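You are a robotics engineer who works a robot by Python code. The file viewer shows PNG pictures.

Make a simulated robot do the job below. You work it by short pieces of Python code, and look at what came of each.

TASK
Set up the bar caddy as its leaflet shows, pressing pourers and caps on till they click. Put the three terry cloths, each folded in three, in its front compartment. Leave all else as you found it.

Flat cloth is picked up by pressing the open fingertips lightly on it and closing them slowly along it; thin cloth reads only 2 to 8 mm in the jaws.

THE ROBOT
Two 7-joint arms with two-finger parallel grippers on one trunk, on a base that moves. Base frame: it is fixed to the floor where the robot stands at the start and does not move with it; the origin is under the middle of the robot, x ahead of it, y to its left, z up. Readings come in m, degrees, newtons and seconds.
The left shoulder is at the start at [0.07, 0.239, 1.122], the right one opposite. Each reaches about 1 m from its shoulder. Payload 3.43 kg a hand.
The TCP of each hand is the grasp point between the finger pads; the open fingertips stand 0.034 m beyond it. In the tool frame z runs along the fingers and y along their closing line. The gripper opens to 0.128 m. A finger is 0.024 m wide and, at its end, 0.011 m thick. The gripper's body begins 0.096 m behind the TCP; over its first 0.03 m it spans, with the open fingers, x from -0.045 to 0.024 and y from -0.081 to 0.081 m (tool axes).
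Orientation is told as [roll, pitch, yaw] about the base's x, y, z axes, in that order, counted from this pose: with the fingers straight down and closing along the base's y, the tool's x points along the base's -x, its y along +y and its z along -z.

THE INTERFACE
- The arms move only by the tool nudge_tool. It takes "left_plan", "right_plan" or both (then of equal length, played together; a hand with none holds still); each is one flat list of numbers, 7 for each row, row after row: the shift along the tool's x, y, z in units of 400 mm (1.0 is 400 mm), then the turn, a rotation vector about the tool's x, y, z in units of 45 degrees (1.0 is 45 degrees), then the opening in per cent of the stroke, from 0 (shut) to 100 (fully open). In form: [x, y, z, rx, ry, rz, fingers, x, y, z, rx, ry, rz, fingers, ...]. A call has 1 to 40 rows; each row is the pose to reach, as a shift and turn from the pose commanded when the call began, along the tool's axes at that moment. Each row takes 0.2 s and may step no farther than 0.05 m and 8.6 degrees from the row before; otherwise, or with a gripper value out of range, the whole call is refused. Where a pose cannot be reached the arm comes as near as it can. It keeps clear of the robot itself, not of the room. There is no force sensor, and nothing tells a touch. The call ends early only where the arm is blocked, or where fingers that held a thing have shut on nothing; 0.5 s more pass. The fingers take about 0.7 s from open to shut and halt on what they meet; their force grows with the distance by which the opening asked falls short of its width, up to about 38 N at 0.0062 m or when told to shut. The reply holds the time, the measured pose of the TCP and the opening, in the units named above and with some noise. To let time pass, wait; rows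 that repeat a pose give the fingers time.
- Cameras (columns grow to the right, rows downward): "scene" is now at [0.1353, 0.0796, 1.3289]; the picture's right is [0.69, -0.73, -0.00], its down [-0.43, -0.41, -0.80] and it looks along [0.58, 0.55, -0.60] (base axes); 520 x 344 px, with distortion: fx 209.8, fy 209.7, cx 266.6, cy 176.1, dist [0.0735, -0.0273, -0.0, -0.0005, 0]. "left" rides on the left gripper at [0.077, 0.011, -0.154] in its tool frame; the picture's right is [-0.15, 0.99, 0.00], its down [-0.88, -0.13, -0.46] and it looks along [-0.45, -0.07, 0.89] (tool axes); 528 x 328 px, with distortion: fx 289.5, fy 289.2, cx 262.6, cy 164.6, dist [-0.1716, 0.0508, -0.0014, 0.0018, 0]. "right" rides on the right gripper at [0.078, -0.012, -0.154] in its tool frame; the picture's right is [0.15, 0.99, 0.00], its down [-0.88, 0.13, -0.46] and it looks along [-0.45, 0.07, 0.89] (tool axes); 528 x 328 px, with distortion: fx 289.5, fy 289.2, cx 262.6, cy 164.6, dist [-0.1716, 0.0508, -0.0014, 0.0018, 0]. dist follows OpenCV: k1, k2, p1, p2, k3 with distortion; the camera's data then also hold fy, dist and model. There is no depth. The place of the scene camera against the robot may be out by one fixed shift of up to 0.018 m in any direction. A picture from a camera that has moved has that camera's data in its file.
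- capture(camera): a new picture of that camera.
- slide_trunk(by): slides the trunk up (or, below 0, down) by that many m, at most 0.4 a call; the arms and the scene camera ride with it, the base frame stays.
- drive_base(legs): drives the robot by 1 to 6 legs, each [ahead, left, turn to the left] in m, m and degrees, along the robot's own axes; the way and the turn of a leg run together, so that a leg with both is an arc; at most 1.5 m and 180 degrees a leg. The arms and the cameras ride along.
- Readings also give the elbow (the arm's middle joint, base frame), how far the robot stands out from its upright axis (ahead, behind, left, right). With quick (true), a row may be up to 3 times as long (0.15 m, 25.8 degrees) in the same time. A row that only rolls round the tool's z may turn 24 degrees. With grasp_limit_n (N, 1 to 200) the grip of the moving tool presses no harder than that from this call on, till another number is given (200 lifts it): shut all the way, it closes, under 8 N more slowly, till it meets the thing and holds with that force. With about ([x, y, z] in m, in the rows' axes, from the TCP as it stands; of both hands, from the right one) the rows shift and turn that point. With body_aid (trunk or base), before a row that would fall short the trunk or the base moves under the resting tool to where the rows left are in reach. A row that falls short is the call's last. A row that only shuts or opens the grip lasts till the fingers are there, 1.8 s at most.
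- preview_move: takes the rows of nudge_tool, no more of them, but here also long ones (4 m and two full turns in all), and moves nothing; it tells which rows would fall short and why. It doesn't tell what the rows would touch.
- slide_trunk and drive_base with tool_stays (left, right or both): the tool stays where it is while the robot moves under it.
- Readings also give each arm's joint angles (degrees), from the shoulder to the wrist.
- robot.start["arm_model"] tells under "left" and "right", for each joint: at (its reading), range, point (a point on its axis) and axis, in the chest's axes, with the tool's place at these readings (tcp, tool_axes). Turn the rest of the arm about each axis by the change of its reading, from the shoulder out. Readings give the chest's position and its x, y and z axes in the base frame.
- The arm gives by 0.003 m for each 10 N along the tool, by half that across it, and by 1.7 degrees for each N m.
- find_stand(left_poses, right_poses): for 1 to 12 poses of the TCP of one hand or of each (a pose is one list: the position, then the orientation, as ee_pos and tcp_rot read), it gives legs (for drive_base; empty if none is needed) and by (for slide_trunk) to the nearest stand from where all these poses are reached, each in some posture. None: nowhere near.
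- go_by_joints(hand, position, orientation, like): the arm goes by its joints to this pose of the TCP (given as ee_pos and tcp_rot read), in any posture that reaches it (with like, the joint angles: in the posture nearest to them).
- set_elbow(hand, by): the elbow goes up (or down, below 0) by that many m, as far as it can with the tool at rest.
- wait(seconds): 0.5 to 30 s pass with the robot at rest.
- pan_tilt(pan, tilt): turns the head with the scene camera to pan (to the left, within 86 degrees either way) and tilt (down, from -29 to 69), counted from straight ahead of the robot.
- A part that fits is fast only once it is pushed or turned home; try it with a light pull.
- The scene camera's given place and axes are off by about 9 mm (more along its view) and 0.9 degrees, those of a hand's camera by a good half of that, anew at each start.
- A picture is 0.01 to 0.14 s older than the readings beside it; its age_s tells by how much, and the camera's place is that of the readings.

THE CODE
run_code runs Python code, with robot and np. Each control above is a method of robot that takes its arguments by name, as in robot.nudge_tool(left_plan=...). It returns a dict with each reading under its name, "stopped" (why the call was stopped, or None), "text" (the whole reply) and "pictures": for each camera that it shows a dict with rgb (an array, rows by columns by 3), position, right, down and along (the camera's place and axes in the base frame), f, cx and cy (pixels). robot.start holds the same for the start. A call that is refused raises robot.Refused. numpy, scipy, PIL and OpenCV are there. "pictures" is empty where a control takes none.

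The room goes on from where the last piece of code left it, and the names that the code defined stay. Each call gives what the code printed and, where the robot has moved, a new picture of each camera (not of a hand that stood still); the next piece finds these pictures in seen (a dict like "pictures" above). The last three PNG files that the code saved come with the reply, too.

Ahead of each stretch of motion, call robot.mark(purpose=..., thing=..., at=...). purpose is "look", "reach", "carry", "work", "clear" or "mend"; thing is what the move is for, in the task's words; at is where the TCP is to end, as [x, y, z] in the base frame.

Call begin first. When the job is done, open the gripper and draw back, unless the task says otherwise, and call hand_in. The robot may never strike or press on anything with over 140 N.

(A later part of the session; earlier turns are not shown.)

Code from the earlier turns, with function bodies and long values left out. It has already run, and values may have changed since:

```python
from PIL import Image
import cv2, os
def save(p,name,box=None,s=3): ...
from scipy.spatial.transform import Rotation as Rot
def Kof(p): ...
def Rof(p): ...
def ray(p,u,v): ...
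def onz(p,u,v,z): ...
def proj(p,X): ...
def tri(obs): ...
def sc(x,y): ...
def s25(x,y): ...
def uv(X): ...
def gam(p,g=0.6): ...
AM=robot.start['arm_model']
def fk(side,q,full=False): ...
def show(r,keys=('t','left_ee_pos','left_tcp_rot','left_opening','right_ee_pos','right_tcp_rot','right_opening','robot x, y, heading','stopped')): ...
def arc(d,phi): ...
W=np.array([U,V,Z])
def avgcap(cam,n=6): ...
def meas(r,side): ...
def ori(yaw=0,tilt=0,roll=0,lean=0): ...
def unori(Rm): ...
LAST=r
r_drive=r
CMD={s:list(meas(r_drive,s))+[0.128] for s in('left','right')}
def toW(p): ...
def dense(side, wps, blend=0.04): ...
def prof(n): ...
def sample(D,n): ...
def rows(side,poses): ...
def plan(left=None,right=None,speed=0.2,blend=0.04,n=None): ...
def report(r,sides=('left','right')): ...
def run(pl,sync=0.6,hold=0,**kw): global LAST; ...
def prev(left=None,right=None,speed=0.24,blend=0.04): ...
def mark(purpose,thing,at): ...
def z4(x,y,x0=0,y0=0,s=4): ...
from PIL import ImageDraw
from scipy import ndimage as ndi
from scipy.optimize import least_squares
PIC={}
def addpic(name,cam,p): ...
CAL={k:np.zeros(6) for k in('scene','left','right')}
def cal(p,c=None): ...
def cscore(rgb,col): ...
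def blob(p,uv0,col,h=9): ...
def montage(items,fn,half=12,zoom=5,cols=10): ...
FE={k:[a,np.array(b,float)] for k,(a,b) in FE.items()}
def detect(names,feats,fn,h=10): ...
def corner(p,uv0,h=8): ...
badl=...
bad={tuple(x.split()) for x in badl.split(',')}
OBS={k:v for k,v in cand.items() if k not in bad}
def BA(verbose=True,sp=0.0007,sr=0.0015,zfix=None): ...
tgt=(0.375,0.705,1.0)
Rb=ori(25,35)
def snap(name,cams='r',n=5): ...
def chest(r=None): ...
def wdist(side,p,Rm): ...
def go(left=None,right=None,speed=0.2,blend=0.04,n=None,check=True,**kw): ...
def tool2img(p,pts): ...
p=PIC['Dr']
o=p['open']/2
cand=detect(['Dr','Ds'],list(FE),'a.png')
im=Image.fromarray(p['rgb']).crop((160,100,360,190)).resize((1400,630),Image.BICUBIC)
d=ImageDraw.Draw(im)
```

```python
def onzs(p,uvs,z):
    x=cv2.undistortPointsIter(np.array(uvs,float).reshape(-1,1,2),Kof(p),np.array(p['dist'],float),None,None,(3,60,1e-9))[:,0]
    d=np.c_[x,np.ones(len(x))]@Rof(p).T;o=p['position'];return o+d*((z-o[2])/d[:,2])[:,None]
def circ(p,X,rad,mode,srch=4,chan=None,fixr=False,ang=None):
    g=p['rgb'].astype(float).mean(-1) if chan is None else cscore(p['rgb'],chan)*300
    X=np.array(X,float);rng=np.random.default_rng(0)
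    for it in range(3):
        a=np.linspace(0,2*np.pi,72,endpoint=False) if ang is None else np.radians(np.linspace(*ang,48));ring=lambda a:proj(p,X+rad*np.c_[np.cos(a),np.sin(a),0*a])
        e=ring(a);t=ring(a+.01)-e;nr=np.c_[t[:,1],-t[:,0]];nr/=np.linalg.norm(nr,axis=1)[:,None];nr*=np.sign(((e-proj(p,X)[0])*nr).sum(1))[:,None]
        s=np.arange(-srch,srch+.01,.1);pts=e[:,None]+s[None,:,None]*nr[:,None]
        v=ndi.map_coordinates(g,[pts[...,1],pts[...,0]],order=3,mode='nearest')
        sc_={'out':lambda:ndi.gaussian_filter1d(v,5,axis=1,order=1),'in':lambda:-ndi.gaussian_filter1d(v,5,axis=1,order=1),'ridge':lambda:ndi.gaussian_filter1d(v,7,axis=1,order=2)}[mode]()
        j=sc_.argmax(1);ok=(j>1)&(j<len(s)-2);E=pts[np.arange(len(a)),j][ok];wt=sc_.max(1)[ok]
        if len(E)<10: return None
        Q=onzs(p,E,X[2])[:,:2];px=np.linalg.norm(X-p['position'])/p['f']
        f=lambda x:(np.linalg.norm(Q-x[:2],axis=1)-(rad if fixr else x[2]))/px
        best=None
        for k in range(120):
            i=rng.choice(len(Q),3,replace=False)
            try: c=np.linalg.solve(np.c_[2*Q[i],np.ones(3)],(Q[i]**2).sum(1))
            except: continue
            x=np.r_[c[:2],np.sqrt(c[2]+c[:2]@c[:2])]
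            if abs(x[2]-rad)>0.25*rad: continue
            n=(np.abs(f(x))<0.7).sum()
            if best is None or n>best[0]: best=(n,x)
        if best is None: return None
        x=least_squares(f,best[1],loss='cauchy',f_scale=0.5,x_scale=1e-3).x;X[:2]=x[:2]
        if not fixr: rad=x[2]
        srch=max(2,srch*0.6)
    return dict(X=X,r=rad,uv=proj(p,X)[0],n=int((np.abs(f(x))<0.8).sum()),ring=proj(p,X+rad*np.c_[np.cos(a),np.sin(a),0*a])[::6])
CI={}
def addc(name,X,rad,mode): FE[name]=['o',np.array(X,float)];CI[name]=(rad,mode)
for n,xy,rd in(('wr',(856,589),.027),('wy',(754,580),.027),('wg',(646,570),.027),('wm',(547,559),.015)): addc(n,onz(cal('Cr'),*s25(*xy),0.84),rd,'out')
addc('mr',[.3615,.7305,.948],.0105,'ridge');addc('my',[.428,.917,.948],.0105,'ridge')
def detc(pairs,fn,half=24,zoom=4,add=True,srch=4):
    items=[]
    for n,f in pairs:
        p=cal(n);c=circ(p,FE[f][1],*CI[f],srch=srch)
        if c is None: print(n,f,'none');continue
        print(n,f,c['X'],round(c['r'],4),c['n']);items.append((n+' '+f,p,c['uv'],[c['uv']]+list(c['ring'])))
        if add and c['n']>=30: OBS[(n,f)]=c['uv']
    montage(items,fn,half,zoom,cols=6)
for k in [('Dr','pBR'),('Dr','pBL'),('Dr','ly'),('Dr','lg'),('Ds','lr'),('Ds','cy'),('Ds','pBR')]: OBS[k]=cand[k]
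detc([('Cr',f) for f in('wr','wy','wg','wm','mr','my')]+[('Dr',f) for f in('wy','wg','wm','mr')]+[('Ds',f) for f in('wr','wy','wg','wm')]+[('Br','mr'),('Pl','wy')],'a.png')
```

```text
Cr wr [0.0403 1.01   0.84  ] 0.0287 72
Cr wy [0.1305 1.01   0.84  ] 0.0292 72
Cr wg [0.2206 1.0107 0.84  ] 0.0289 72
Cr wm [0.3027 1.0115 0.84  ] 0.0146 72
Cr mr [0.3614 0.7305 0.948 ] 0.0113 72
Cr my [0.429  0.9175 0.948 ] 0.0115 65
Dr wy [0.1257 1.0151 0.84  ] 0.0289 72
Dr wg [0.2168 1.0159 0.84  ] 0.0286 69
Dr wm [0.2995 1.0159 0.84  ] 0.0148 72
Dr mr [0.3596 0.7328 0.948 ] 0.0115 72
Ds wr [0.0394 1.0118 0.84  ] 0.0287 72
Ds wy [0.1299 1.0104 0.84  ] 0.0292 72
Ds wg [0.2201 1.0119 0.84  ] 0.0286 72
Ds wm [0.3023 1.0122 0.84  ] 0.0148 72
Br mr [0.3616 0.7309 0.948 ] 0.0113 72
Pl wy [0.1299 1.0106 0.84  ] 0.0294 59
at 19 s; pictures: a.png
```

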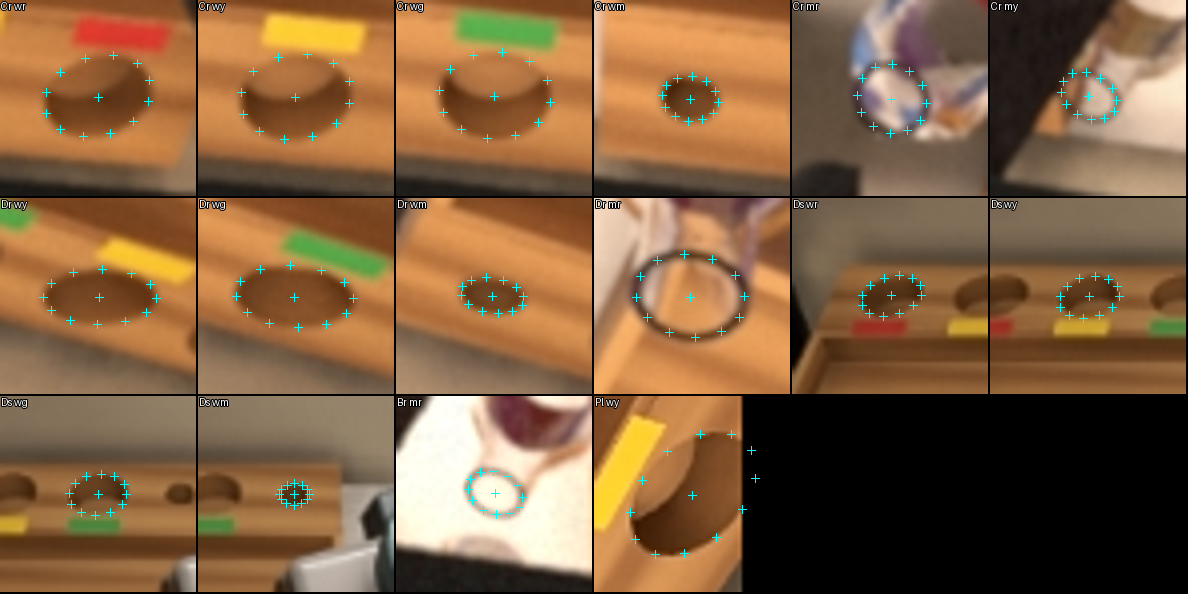

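```python
PIC['Cr']['tcp']=meas(r_drive,'right');PIC['Cl']['tcp']=meas(r_drive,'left');PIC['Pr']['tcp']=meas(robot.start,'right');PIC['Pl']['tcp']=meas(robot.start,'left')
MOUNT={}
for cam in('left','right'):
    ps=[p for p in PIC.values() if p['cam']==cam and 'tcp' in p]
    pos=[p['tcp'][1].T@(p['position']-p['tcp'][0]) for p in ps];Rs=Rot.from_matrix([p['tcp'][1].T@Rof(p) for p in ps])
    print(cam,np.array(pos),Rs.as_euler('xyz',degrees=True))
    m=dict(ps[0]);m.pop('dp',None);m['position']=np.mean(pos,0);m['right'],m['down'],m['along']=Rs.mean().as_matrix().T;MOUNT[cam]=m
o=.047
TOBS=[('right',[.0115,-o,.0335],z4(233,132,160,100,7)),('right',[-.0115,-o,.0335],z4(235,340,160,100,7)),('right',[.0115,o,.0335],z4(1180,268,160,100,7)),('right',[-.0115,o,.0335],z4(1125,468,160,100,7))]
o=.064
TOBS+=[('right',[.0115,-o,.0335],s25(424,290)),('right',[-.0115,-o,.0335],s25(424,364)),('right',[.0115,o,.0335],s25(878,354)),('right',[-.0115,o,.0335],s25(857,421))]
TOBS+=[('left',[.0115,-o,.0335],z4(702,552)),('left',[-.0115,-o,.0335],z4(735,663)),('left',[.0115,o,.0335],s25(888,279)),('left',[-.0115,o,.0335],s25(890,352))]
FG=np.zeros(3)
def BA(verbose=True,sp=0.0005,sr=0.0012,only=None):
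    global FG
    fs=sorted({f for n,f in OBS if sum(1 for a,b in OBS if b==f)>=2});names=sorted({n for n,f in OBS if f in fs});cams=['scene','left','right']
    by={n:[(f,OBS[(n,f)]) for f in fs if (n,f) in OBS] for n in names}
    x0=np.r_[np.concatenate([CAL[c] for c in cams]),np.concatenate([np.r_[PIC[n].get('dp',np.zeros(3)),PIC[n].get('dr',np.zeros(3))] for n in names]),FG,np.concatenate([FE[f][1] for f in fs])]
    ofs=21+6*len(names);fi={f:i for i,f in enumerate(fs)}
    def res(x,info=False):
        out=[];X=x[ofs:].reshape(-1,3);inf={};fg=x[ofs-3:ofs];out.append(fg/[.001,.0007,.0007])
        for i,c in enumerate(cams):
            k=1 if c=='scene' else 0.55
            out+=[x[6*i:6*i+3]/(k*np.array([.007,.007,.012])),x[6*i+3:6*i+6]/(k*.01)]
            if c!='scene':
                pts=np.array([t[1] for t in TOBS if t[0]==c]);pts=pts+np.sign(pts)*fg
                e=proj(cal(MOUNT[c],x[6*i:6*i+6]),pts)-np.array([t[2] for t in TOBS if t[0]==c]);out.append(e.ravel()/0.7)
                if info: inf['tips'+c]=np.abs(e).max().round(1)
        for i,n in enumerate(names):
            p=dict(PIC[n]);d=x[18+6*i:24+6*i];p['dp']=d[:3];p['dr']=d[3:]
            k=2 if n[0] in 'PAB' and len(n)==2 else 1
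            out+=[d[:3]/sp/k,d[3:]/sr/k]
            ci=cams.index(p['cam']);q=cal(p,x[6*ci:6*ci+6])
            sg=np.array([0.3 if FE[f][0]=='o' else 0.9 if f[0]=='c' else 0.6 for f,_ in by[n]])[:,None]
            e=proj(q,X[[fi[f] for f,_ in by[n]]])-np.array([o for _,o in by[n]]);out.append((e/sg).ravel());inf[n]={f:ee.round(1).tolist() for (f,_),ee in zip(by[n],e) if np.linalg.norm(ee)>1.2}
        return inf if info else np.concatenate(out)
    s=least_squares(res,x0,loss='soft_l1',f_scale=1.5,x_scale=1e-3,max_nfev=25);x=s.x;FG=x[ofs-3:ofs].copy()
    sd=np.sqrt(np.diag(np.linalg.inv(s.jac.T@s.jac)))
    for i,c in enumerate(cams):
        CAL[c]=x[6*i:6*i+6].copy();print(c,(x[6*i:6*i+3]*1e3).round(1),np.degrees(x[6*i+3:6*i+6]).round(2),'sd',(sd[6*i:6*i+3]*1e3).round(1),np.degrees(sd[6*i+3:6*i+6]).round(2))
    for i,n in enumerate(names): PIC[n]['dp']=x[18+6*i:21+6*i].copy();PIC[n]['dr']=x[21+6*i:24+6*i].copy()
    for f in fs:
        FE[f][1]=x[ofs+3*fi[f]:ofs+3*fi[f]+3].copy()
        if verbose and(only is None or f in only): print(f,FE[f][1],(sd[ofs+3*fi[f]:ofs+3*fi[f]+3]*1e3).round(1))
    print('cost',round(s.cost,1),len(OBS),FG,{k:v for k,v in res(x,True).items() if v})
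BA()
def overlay(p,curves,fn,box=None,s=3,pts=None,g=1):
    rgb=gam(p,g) if g!=1 else p['rgb']
    box=box or (0,0,rgb.shape[1],rgb.shape[0]);box=tuple(int(b) for b in box)
    im=Image.fromarray(rgb).crop(box);im=im.resize((int(im.width*s),int(im.height*s)),Image.BICUBIC);d=ImageDraw.Draw(im)
    for cv in curves:
        q=(proj(p,cv)-box[:2]+.5)*s;d.line([tuple(x) for x in q],fill='cyan')
    for m in ([] if pts is None else proj(p,pts)):
        x,y=(m-box[:2]+.5)*s;d.line([x-4,y,x+4,y],fill='lime');d.line([x,y-4,x,y+4],fill='lime')
    if fn: im.save(fn)
    return im
def ringpts(c,r,z=None):
    a=np.linspace(0,2*np.pi,40);return np.c_[c[0]+r*np.cos(a),c[1]+r*np.sin(a),np.full(40,c[2] if z is None else z)]
def around(p,X,hx,hy=None):
    c=proj(p,X)[0];hy=hy or hx;return (c[0]-hx,c[1]-hy,c[0]+hx,c[1]+hy)
def hcat(ims,fn):
    im=Image.new('RGB',(sum(i.width+4 for i in ims),max(i.height for i in ims)));x=0
    for i in ims: im.paste(i,(x,0));x+=i.width+4
    im.save(fn)
m=FE['mr'][1];ZT=FE['pFR'][1][2]-0.003
cv=[ringpts(m,.026,ZT),ringpts(m,.026,ZT+.05),ringpts(m,.026,ZT+.1),ringpts(m,.012)]
hcat([overlay(cal(n),cv,None,around(cal(n),m-[0,0,.07],h),450/2/h) for n,h in(('Cl',42),('Dr',60),('A4',32))],'a.png')
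```

```text
left [[ 0.0768  0.0098 -0.1547]
 [ 0.0787  0.0103 -0.1548]] [[-27.1308   0.0149  98.3603]
 [-27.1278  -0.0165  98.4212]]
right [[ 0.0768 -0.0128 -0.1539]
 [ 0.0783 -0.0125 -0.1542]
 [ 0.0784 -0.0124 -0.1547]] [[-27.1691  -0.0219  81.5336]
 [-27.0582  -0.0566  81.5288]
 [-27.1026   0.001   81.5951]]
scene [ 11.6  11.9 -13.1] [-0.08  0.03 -0.54] sd [2.6 3.3 1.8] [0.24 0.19 0.13]
left [-1.1  3.2 -2.5] [0.27 0.08 0.19] sd [0.6 0.8 1.5] [0.17 0.14 0.12]
right [ 2.8 -1.6 -2.5] [-0.47  0.16 -0.01] sd [0.7 0.8 1.4] [0.18 0.16 0.11]
cg [0.4571 0.7304 0.8146] [2.1 2.2 3.7]
cr [0.3693 0.5619 0.8107] [1.4 1.6 2.5]
cy [0.3174 0.6539 0.8121] [1.2 1.4 2.3]
lg [0.2203 0.9647 0.8444] [1.5 2.8 2.8]
lr [0.0414 0.9642 0.8447] [1.8 3.1 3.2]
ly [0.1307 0.9647 0.8444] [1.3 2.1 2.3]
mr [0.3604 0.7293 0.95  ] [0.6 1.1 1.3]
pBL [-0.0021  0.7828  0.8054] [1.1 1.3 2. ]
pBR [0.2976 0.7817 0.8029] [1.  1.4 2. ]
pFL [-0.0111  0.4808  0.8012] [1.  1.2 2.4]
pFR [0.2913 0.4791 0.8017] [1.  1.2 2.2]
wg [0.2203 1.0066 0.8454] [1.3 2.3 2.4]
wm [0.3015 1.0076 0.8449] [1.3 2.4 2.3]
wr [0.0437 1.0021 0.8499] [ 5.7  9.9 11.5]
wy [0.1306 1.0065 0.8449] [1.3 1.9 2.2]
cost 36.9 95 [-0.0002  0.0005 -0.    ] {'tipsleft': np.float64(0.8), 'tipsright': np.float64(0.9), 'A1': {'cy': [1.1, -1.1]}, 'Cs': {'pBL': [-1.3, 1.8]}}
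at 19 s; pictures: a.png
```

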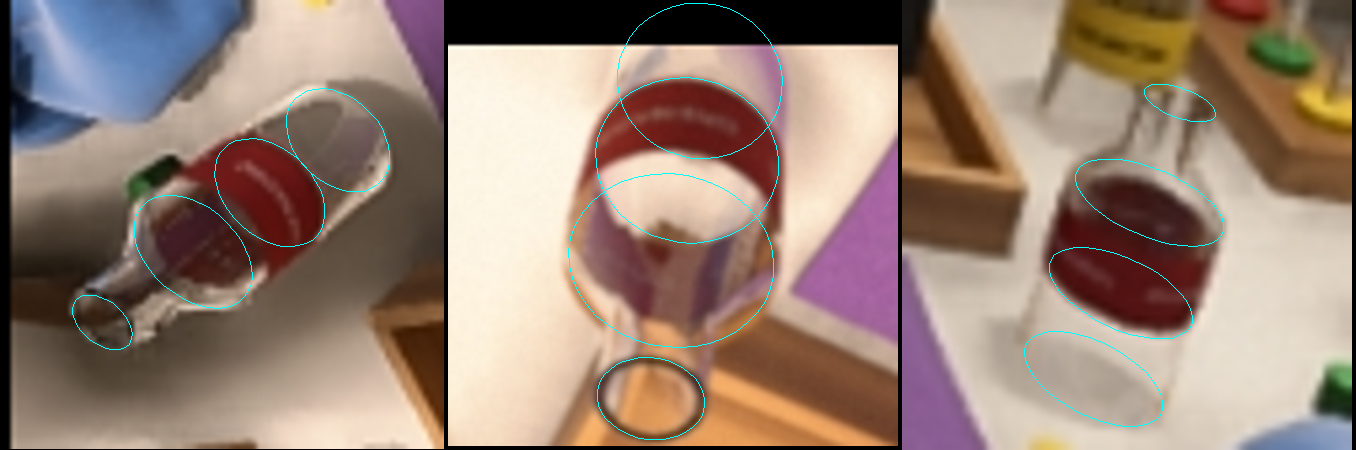

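```python
def grip(side,g,lim=None,sync=0):
    kw={} if lim is None else dict(grasp_limit_n=lim)
    sides=[side] if isinstance(side,str) else side
    return run({s:[(CMD[s][0],CMD[s][1],g)] for s in sides},sync=sync,**kw)
Rb=ori(25,35);gp=np.array([0.3604,0.7293,0.886])
wp=[((0.361,0.724,0.965),ori(23,31),0.088),(gp,Rb,0.085)]
print([round(wdist('right',a,b),3) for a,b,c in plan(right=wp,speed=0.15)['right']])
mark('reach','red bottle',gp)
r=go(right=wp,speed=0.15)
snap('E','rs')
p=cal('Er');t,Rm=PIC['Er']['tcp']
overlay(p,cv,'a.png',None,2.5,pts=[t]);save(PIC['Es'],'b.png',(340,15,520,175),7)
```

```text
[np.float64(0.314), np.float64(0.314), np.float64(0.316), np.float64(0.321), np.float64(0.328), np.float64(0.336), np.float64(0.341), np.float64(0.344)]
t 21.2 rows 8
right at [0.3613 0.7285 0.8855] {'yaw': np.float64(24.96), 'tilt': np.float64(35.0), 'lean': np.float64(0.08)} open 0.084 | cmd err [ 0.91   -0.8047 -0.5   ] elbow [0.74 0.7  1.13] q [75.4, 29.8, -108.5, 139.0, 26.7, -83.3, 92.0]
at 21 s; pictures: scene, right, a.png, b.png
```

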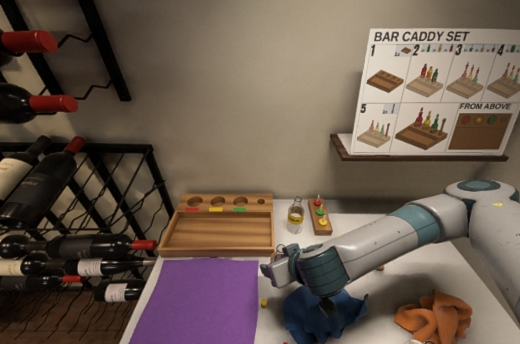

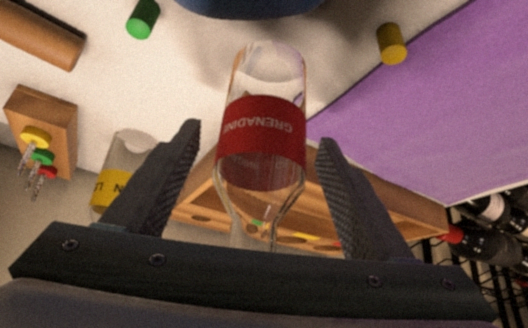

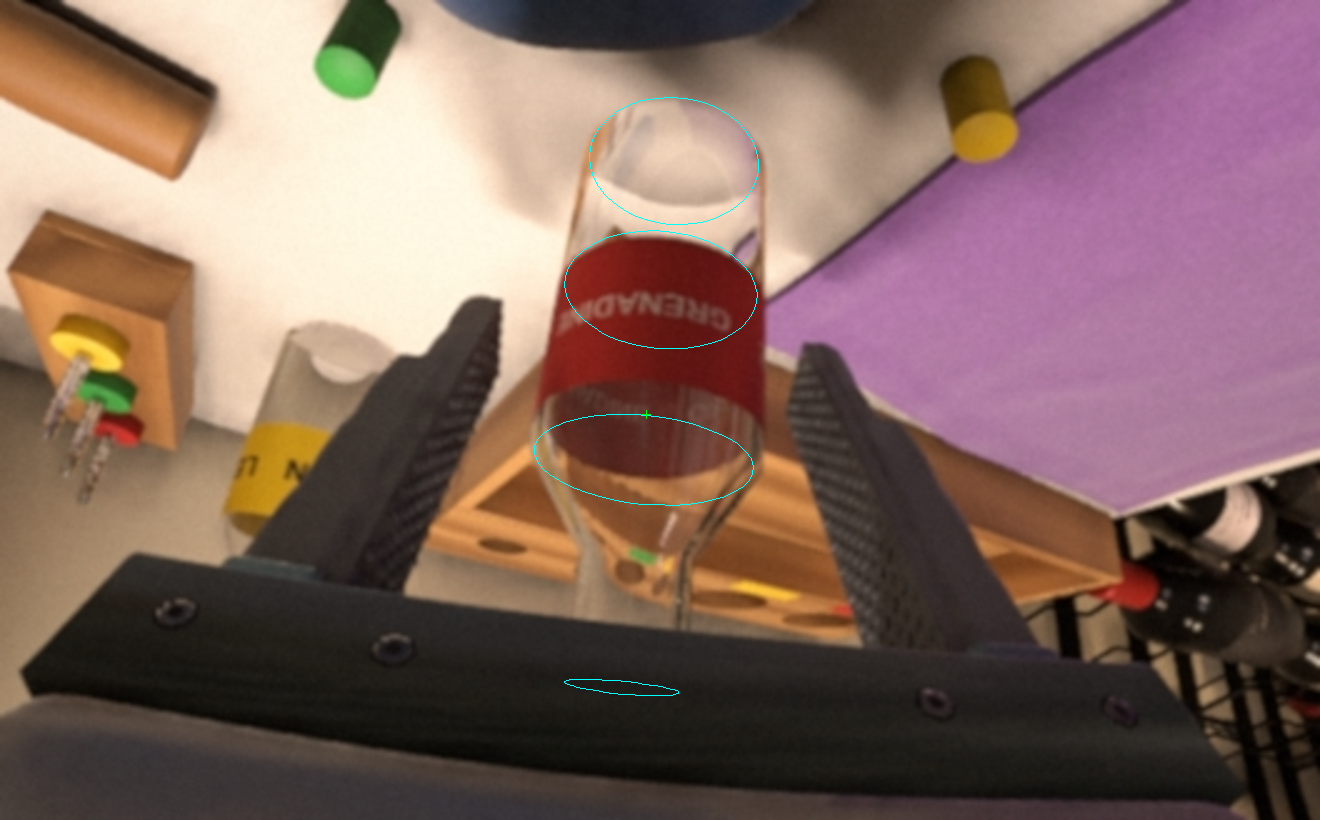

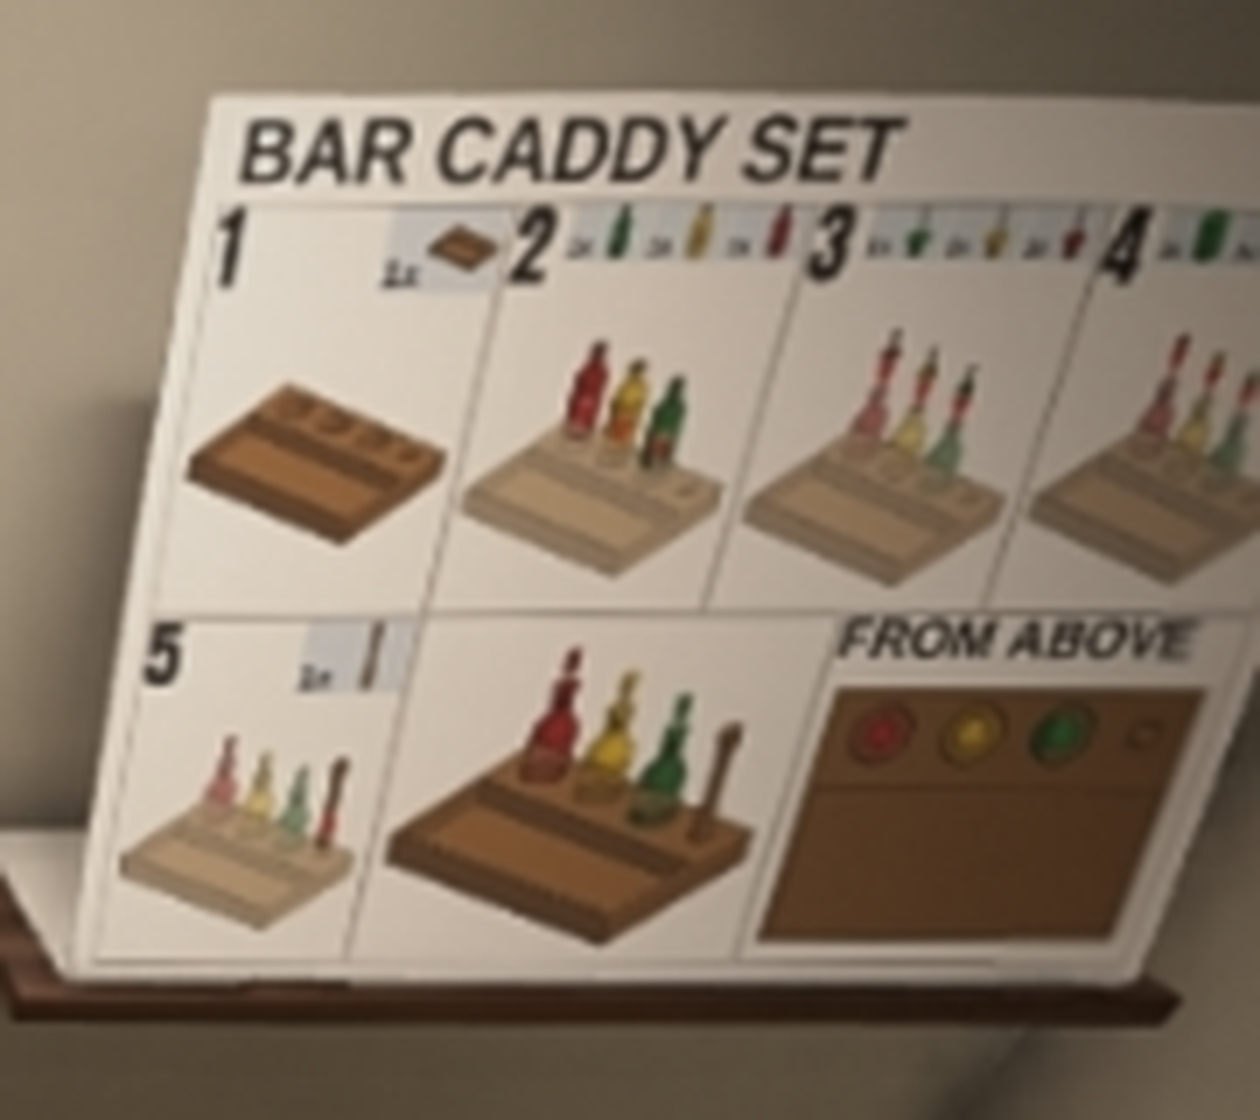

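```python
r=grip('right',0,25)
gz=CMD['right'][0][2]
snap('F','r')
wr=np.array([0.0407,1.0062,0.845]);Rr=ori(33,35)
print(wdist('right',[*wr[:2],0.892],Rr))
mark('carry','red bottle',[*wr[:2],0.948])
r=go(right=[((0.355,0.738,0.965),),((0.06,0.99,0.965),Rr),((*wr[:2],0.948),)],speed=0.2)
snap('G','rsl')
p=cal('Gr');t,Rm=PIC['Gr']['tcp']
cv=[ringpts(wr,.029),ringpts(t,.027,t[2]-.086)]
overlay(p,cv,'a.png',None,2.5,pts=[t]);overlay(cal('Gs'),cv,'b.png',around(cal('Gs'),t,70,50),8)
```

```text
t 22.6 rows 1
right at [0.3612 0.7283 0.8862] {'yaw': np.float64(24.9), 'tilt': np.float64(34.9), 'lean': np.float64(0.0)} open 0.055 | cmd err [ 0.216  -0.4895  0.5   ] elbow [0.74 0.71 1.13] q [75.5, 29.7, -108.4, 139.1, 27.0, -83.4, 92.0]
0.7260048311047798
t 26.3 rows 16
right at [0.0402 1.0054 0.9488] {'yaw': np.float64(33.06), 'tilt': np.float64(35.0), 'lean': np.float64(0.08)} open 0.055 | cmd err [-0.4903 -0.83    0.8   ] elbow [0.42 0.74 1.18] q [82.6, -13.8, -94.6, 55.2, 61.6, -56.2, 44.8]
at 26 s; pictures: scene, right, a.png, b.png
```

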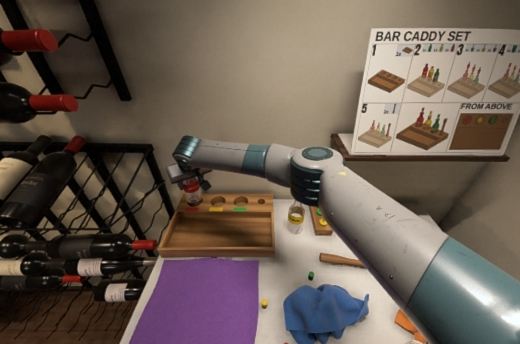

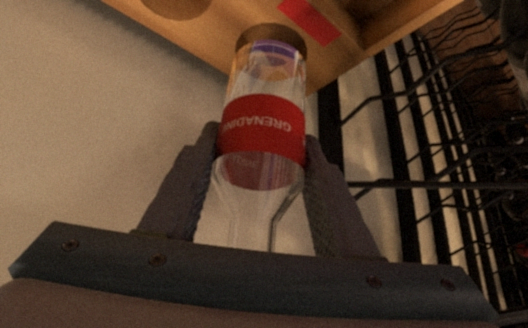

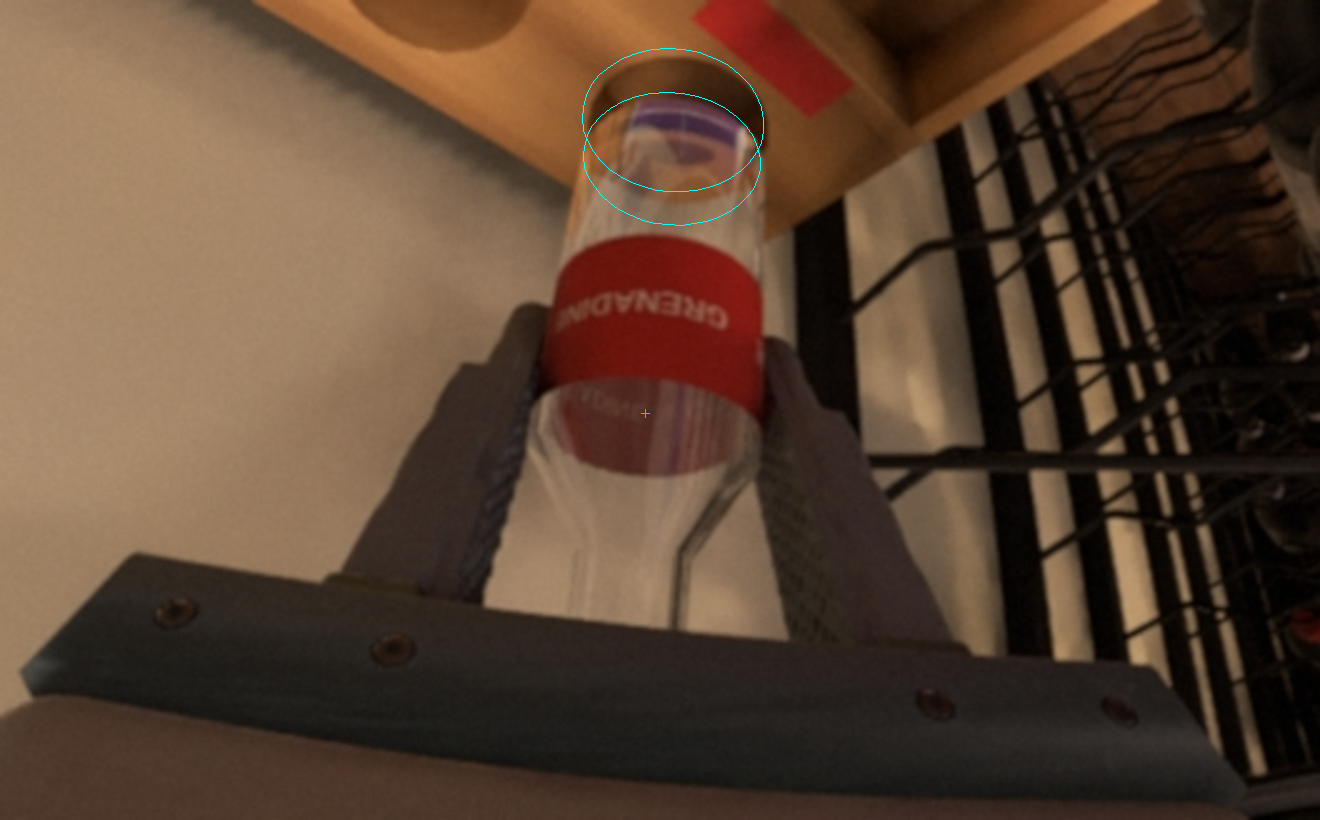

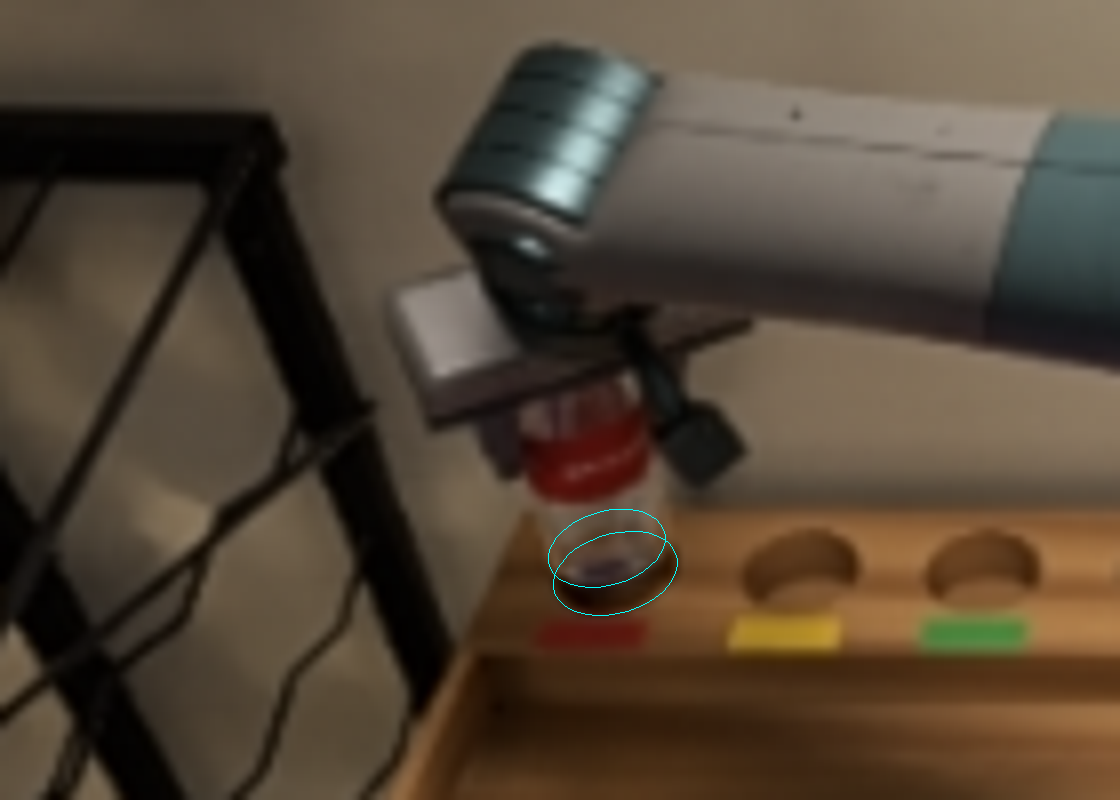

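```python
CI['wr']=CI['wy']=CI['wg']=(0.029,'out')
items=[]
for n,f,ang in(('Gr','wr',(215,385)),('Gr','wy',(-5,150)),('Er','wm',None),('Er','wy',(-20,150)),('Gs','wy',None),('Gs','wg',None),('Gs','wm',None)):
    p=cal(n);X0=wr if f=='wr' else FE[f][1];c=circ(p,X0,*CI[f],srch=6 if n[1]=='r' else 3,fixr=ang is not None,ang=ang)
    print(n,f,c['X'],c['r'],c['n']);items.append((n+f,p,c['uv'],[c['uv']]+list(c['ring'])));cand[(n,f)]=c['uv']
montage(items,'a.png',45,3,cols=4)
for f,col in(('cy','y'),('cg','g'),('cr','r')):
    addc('t'+f,FE[f][1]+[0,0,.011],.007,'in')
items=[]
for n,f in(('Er','tcy'),('Er','tcg'),('Cr','tcy'),('Cr','tcg'),('Cl','tcy'),('Cl','tcr'),('Pl','tcy'),('Pl','tcr'),('Pr','tcr'),('Br','tcr')):
    p=cal(n);items.append((n+f,p,proj(p,FE[f][1])[0],list(proj(p,ringpts(FE[f][1],.007)[::4]))))
montage(items,'b.png',22,5,cols=5)
c2=detect(['Er','Gr'],['pBR','pBL','lr','ly'],'c.png')
```

```text
Gr wr [0.0377 1.0072 0.845 ] 0.029 48
Gr wy [0.127  1.0074 0.8449] 0.029 28
Er wm [0.3013 1.0046 0.8449] 0.014542787598629276 72
Er wy [0.1316 1.0013 0.8449] 0.029 40
Gs wy [0.1308 1.0063 0.8449] 0.029219655631538978 70
Gs wg [0.2206 1.0075 0.8454] 0.028293571962902848 72
Gs wm [0.3021 1.0077 0.8449] 0.014586528513063992 72
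at 26 s; pictures: a.png, b.png, c.png
```

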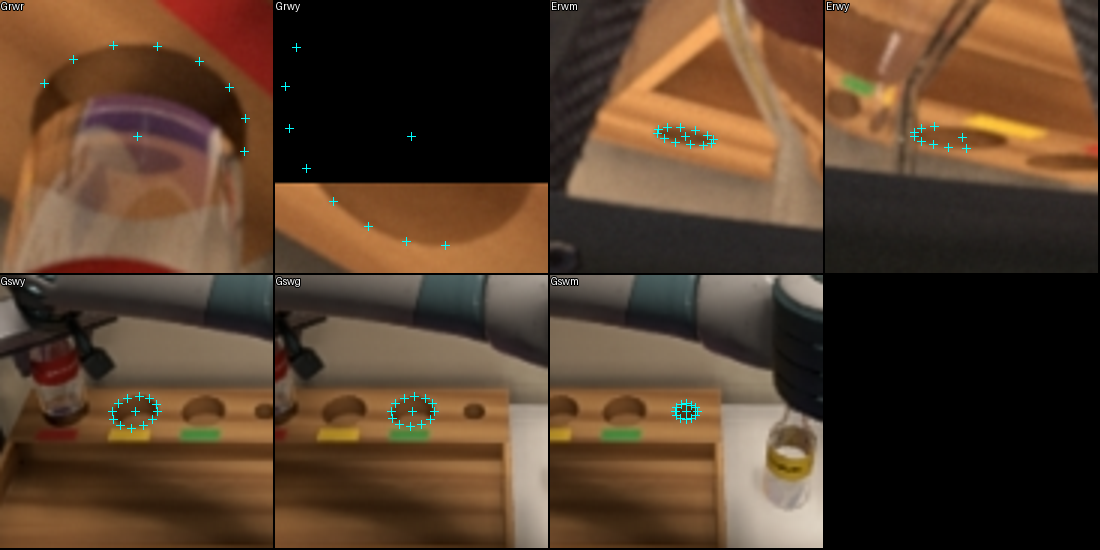

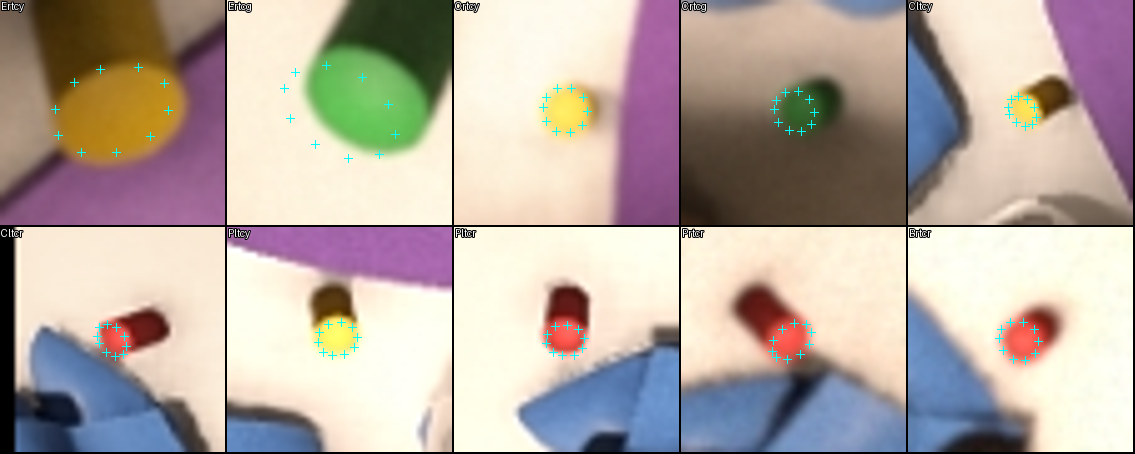

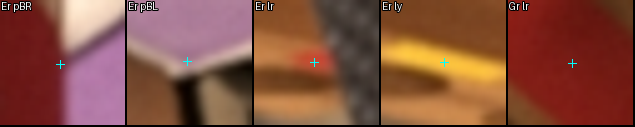

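```python
pk=[(119,114),(141,99),(113,111),(115,111),(117,111),(116,112),(107,109),(113,109),(109,115),(114,114)]
for (t,p,c,_),xy in zip(items,pk):
    OBS[(t[:2],t[2:])]=np.round(c)+(np.array(xy)+.5)/5-.5-22
for k in(('Gr','wr'),('Gr','wy'),('Er','wm'),('Gs','wy'),('Gs','wg'),('Gs','wm')): OBS[k]=cand[k]
OBS[('Er','ly')]=c2[('Er','ly')]
BA()
def bottle_in_hand(n,z0,z1):
    p=cal(n);t,Rm=PIC[n]['tcp'];out=[]
    hd=np.degrees(np.arctan2(*(p['position']-t)[[1,0]]))
    c=circ(p,[t[0],t[1],z0],.028,'in',srch=6,chan='r',fixr=True,ang=(hd-65,hd+65))
    c1=circ(p,[t[0],t[1],z1],.028,'out',srch=6,chan='r',fixr=True,ang=(hd-65,hd+65))
    return c,c1
for n in('Er','Fr','Gr'):
    t=PIC[n]['tcp'][0];dz=t[2]-PIC['Er']['tcp'][0][2]
    p=cal(n);print(n,t,p['position'],PIC[n].get('dp'),PIC[n].get('dr'))
p=cal('Er');m=FE['mr'][1]
ims=[overlay(p,[ringpts(m,.028,z) for z in (.799,.851,.891)],None,(190,20,330,220),3.2)]
for n in('Fr','Gr'):
    p=cal(n);t,Rm=PIC[n]['tcp'];Tc=p['position']-Rm@cal(MOUNT['right'])['position']
    pe=cal('Er');te,Re=PIC['Er']['tcp'];Te=pe['position']-Re@cal(MOUNT['right'])['position']
    off=Rm@Re.T@(m-Te);print(n,'tcp by cam',Tc,'bottle axis',Tc+off)
    ims.append(overlay(p,[ringpts(Tc+off,.028,z+Tc[2]-Te[2]) for z in (.799,.851,.891)]+[ringpts(FE['wr'][1],.029)],None,(190,20,330,220),3.2))
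hcat(ims,'a.png')
```

```text
scene [ 11.7  11.2 -13.7] [-0.11 -0.11 -0.54] sd [2.6 3.2 1.7] [0.22 0.18 0.13]
left [-1.5  3.6 -3.5] [0.37 0.19 0.11] sd [0.6 0.8 1.3] [0.16 0.12 0.11]
right [ 1.8 -1.6 -3.7] [-0.47  0.41 -0.01] sd [0.5 0.7 1.3] [0.14 0.12 0.09]
cg [0.4556 0.7305 0.8147] [1.9 2.1 3.5]
cr [0.3679 0.5619 0.811 ] [1.3 1.5 2.2]
cy [0.3158 0.6537 0.8126] [1.  1.4 2. ]
lg [0.2183 0.9652 0.8442] [1.2 2.6 2.6]
lr [0.039  0.9642 0.8451] [1.5 2.9 2.9]
ly [0.1285 0.9651 0.8445] [1.  1.5 1.5]
mr [0.3599 0.7296 0.9496] [0.6 1.  1.2]
pBL [-0.0039  0.7817  0.8067] [0.9 1.1 1.6]
pBR [0.2962 0.7818 0.8027] [0.8 1.3 1.7]
pFL [-0.0121  0.48    0.8028] [0.9 1.1 2.2]
pFR [0.2901 0.4789 0.8023] [0.9 1.2 2. ]
tcg [0.456  0.731  0.8213] [0.8 1.3 1.4]
tcr [0.3678 0.5625 0.8203] [0.9 1.2 1.8]
tcy [0.3157 0.6537 0.8219] [0.7 1.  1.1]
wg [0.2181 1.0073 0.8451] [1. 2. 2.]
wm [0.2996 1.0086 0.8442] [0.9 1.4 1.3]
wr [0.0395 1.0051 0.8472] [2.5 3.5 4.8]
wy [0.1279 1.0072 0.8447] [0.8 1.3 1.5]
cost 45.5 112 [-0.0001  0.0008 -0.0001] {'tipsleft': np.float64(1.0), 'tipsright': np.float64(0.9), 'A1': {'cy': [1.1, -1.1]}, 'Cs': {'pBL': [-1.4, 1.8]}}
Er [0.3613 0.7285 0.8855] [0.4378 0.5907 0.9679] [0.0004 0.0002 0.0003] [ 0.0003 -0.0003 -0.0001]
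Fr [0.3612 0.7283 0.8862] [0.4372 0.5906 0.9686] None None
Gr [0.0402 1.0054 0.9488] [0.1354 0.8793 1.0308] [ 0.0003 -0.0001 -0.0001] [-0.0002 -0.0003 -0.0002]
Fr tcp by cam [0.3612 0.7276 0.8864] bottle axis [0.3595 0.7296 0.95  ]
Gr tcp by cam [0.0405 1.0042 0.9489] bottle axis [0.0387 1.0059 1.0125]
at 26 s; pictures: a.png
```

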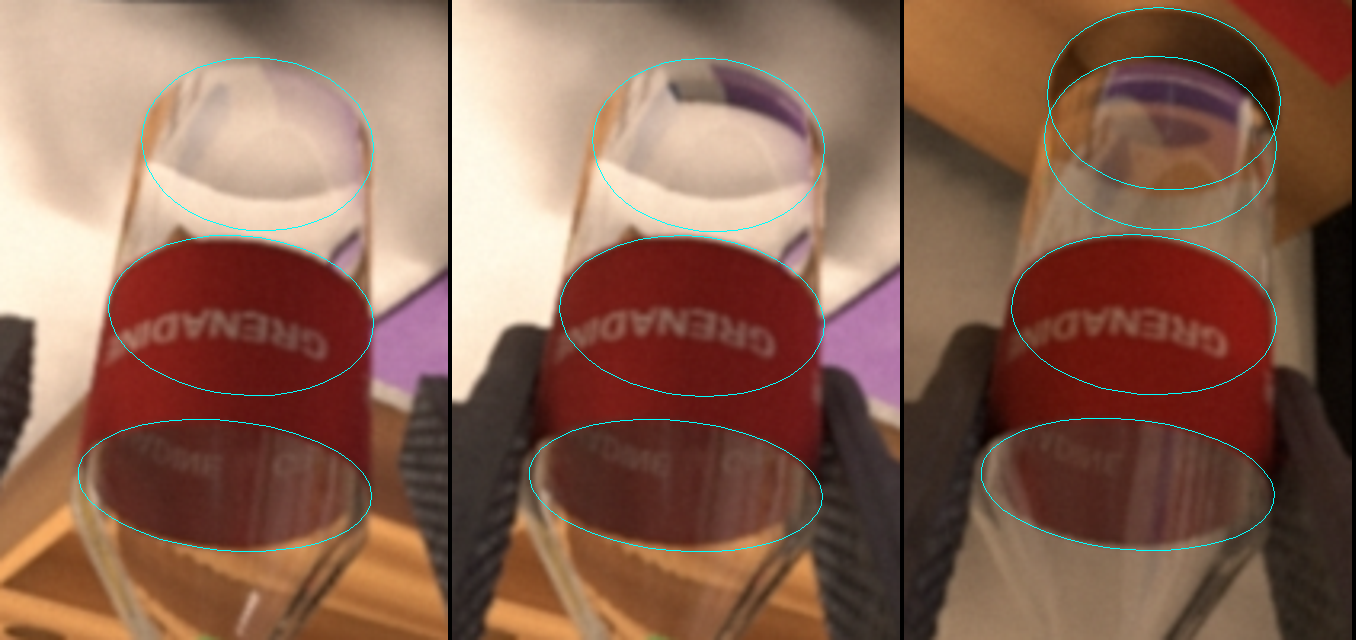

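```python
ims=[overlay(cal(n),[ringpts(FE[f][1],.029)]+[ringpts(FE[f][1],.029,z)[a:b] for z in (.800,.810,.820)],None,around(cal(n),FE[f][1],22),10) for n,f,a,b in(('Cr','wg',5,16),('Cr','wy',5,18),('Pl','wy',8,22))]
hcat(ims,'b.png')
p0=CMD['right'][0]+[-0.0007,0.0013,0]
mark('carry','red bottle',[*p0[:2],0.915])
r=go(right=[(p0-[0,0,.006],),((*p0[:2],0.915),)],speed=0.04,sync=0)
snap('H','rs')
hcat([overlay(cal('Hr'),[],None,(170,10,350,220),3.2),overlay(cal('Hs'),[ringpts(FE['wy'][1],.029)],None,around(cal('Hs'),wr,45,40),8)],'a.png')
```

```text
t 28.2 rows 8
right at [0.0401 1.0074 0.9148] {'yaw': np.float64(33.11), 'tilt': np.float64(35.0), 'lean': np.float64(0.16)} open 0.055 | cmd err [ 0.4412  0.3919 -0.2   ] elbow [0.41 0.73 1.17] q [80.3, -14.8, -97.0, 52.1, 61.3, -52.9, 44.3]
at 28 s; pictures: scene, right, b.png, a.png
```

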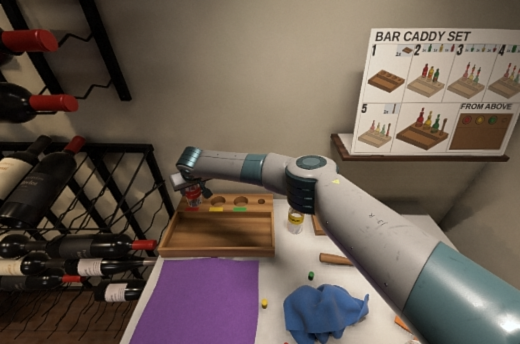

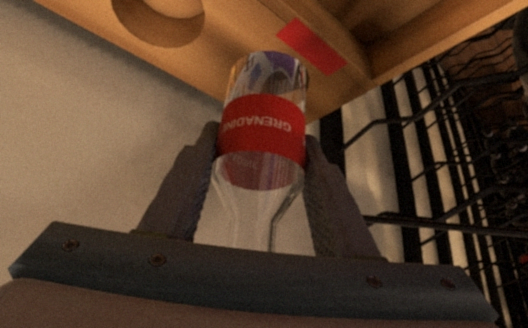

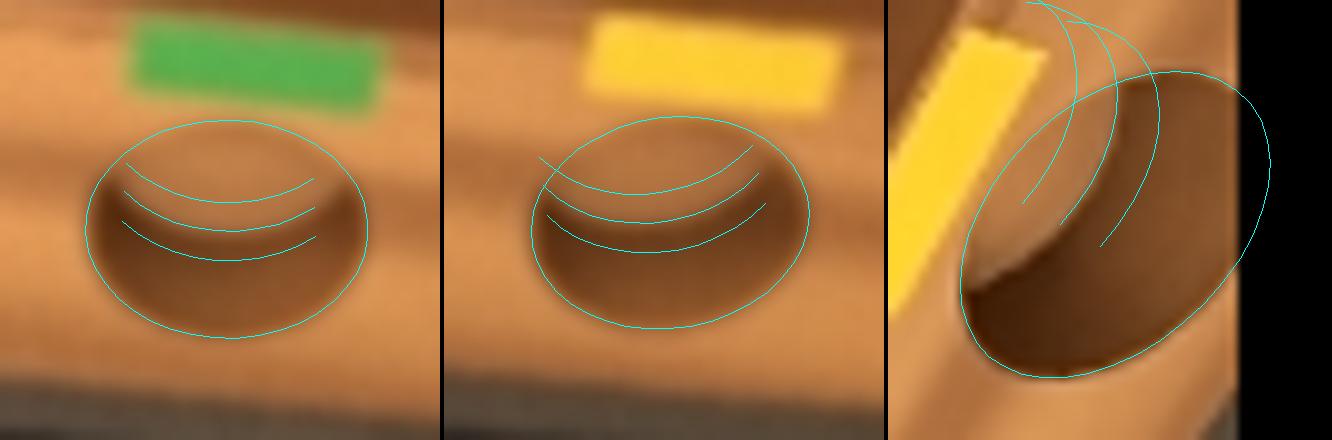

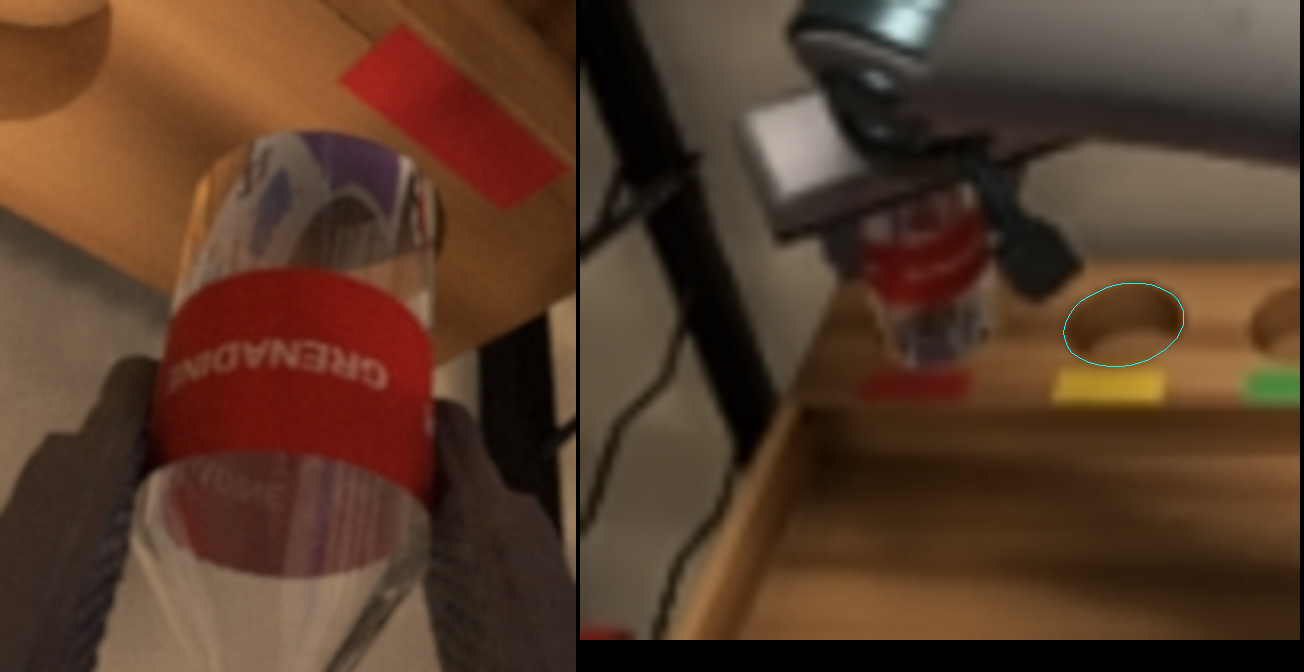

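```python
print('ypour',tri([(cal('Dr'),*s25(222,217)),(cal('Er'),*s25(89,342)),(cal('Cl'),*z4(132,948)),(cal('Cs'),*z4(692,208,150,170))]))
print('gpour',tri([(cal('Dr'),*s25(223,273)),(cal('Er'),*s25(105,393)),(cal('Cs'),*z4(680,168,150,170))]))
print('rpour',tri([(cal('Dr'),*s25(224,322)),(cal('Er'),*s25(118,429)),(cal('Cs'),*z4(669,131,150,170))]))
print('ytip',tri([(cal('Dr'),*s25(194,270)),(cal('Er'),*s25(49,436)),(cal('Cl'),*z4(93,993))]))
print('my',onz(cal('Cr'),*OBS[('Cr','my')],0.9496))
mark('carry','red bottle',[*p0[:2],0.8955])
r=go(right=[((p0[0]-0.0005,p0[1],0.8955),)],speed=0.05,sync=0)
mark('clear','red bottle',[0.09,0.93,0.96])
r=grip('right',0.082)
my=onz(cal('Cr'),*OBS[('Cr','my')],0.9496);FE['my'][1]=my
def hdir(yaw): return np.array([-np.sin(np.radians(yaw)),np.cos(np.radians(yaw)),0])
Ry=ori(18,35);pre=np.r_[my[:2],1.0]-0.03*hdir(18)
a=CMD['right'][0]-0.075*hdir(33)+[0,0,0.075]
mark('reach','yellow bottle',pre)
r=go(right=[(a,),((0.30,0.89,1.01),),(pre,Ry,0.082)],speed=0.22)
snap('I','rs')
overlay(cal('Ir'),[ringpts(my,.0115),ringpts(my,.028,.8)],'a.png',None,2.5)
```

```text
ypour (array([0.5272, 0.9106, 0.8385]), [0.0007, 0.001, 0.001, 0.0012])
gpour (array([0.5252, 0.9589, 0.8398]), [0.0004, 0.0004, 0.0001])
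rpour (array([0.5239, 1.0081, 0.8399]), [0.001, 0.0008, 0.0006])
ytip (array([0.5259, 0.9118, 0.8803]), [0.0003, 0.0005, 0.0007])
my [0.4266 0.9162 0.9496]
t 29.0 rows 2
right at [0.0396 1.0072 0.8961] {'yaw': np.float64(33.0), 'tilt': np.float64(35.1), 'lean': np.float64(0.0)} open 0.055 | cmd err [0.3848 0.1671 0.6   ] elbow [0.41 0.73 1.16] q [78.5, -15.4, -97.5, 50.5, 60.1, -51.7, 44.1]
t 29.6 rows 1
right at [0.0392 1.0074 0.8955] {'yaw': np.float64(33.1), 'tilt': np.float64(34.9), 'lean': np.float64(0.0)} open 0.082 | cmd err [-0.0432  0.4256  0.    ] elbow [0.41 0.73 1.16] q [78.5, -15.5, -97.4, 50.2, 60.2, -51.7, 43.8]
t 33.1 rows 14
right at [0.4365 0.8875 0.9997] {'yaw': np.float64(18.26), 'tilt': np.float64(35.2), 'lean': np.float64(0.08)} open 0.082 | cmd err [ 0.6893 -0.256  -0.3   ] elbow [0.81 0.68 1.23] q [89.4, 40.8, -97.3, 123.1, 51.8, -70.0, 71.8]
at 33 s; pictures: scene, right, a.png
```

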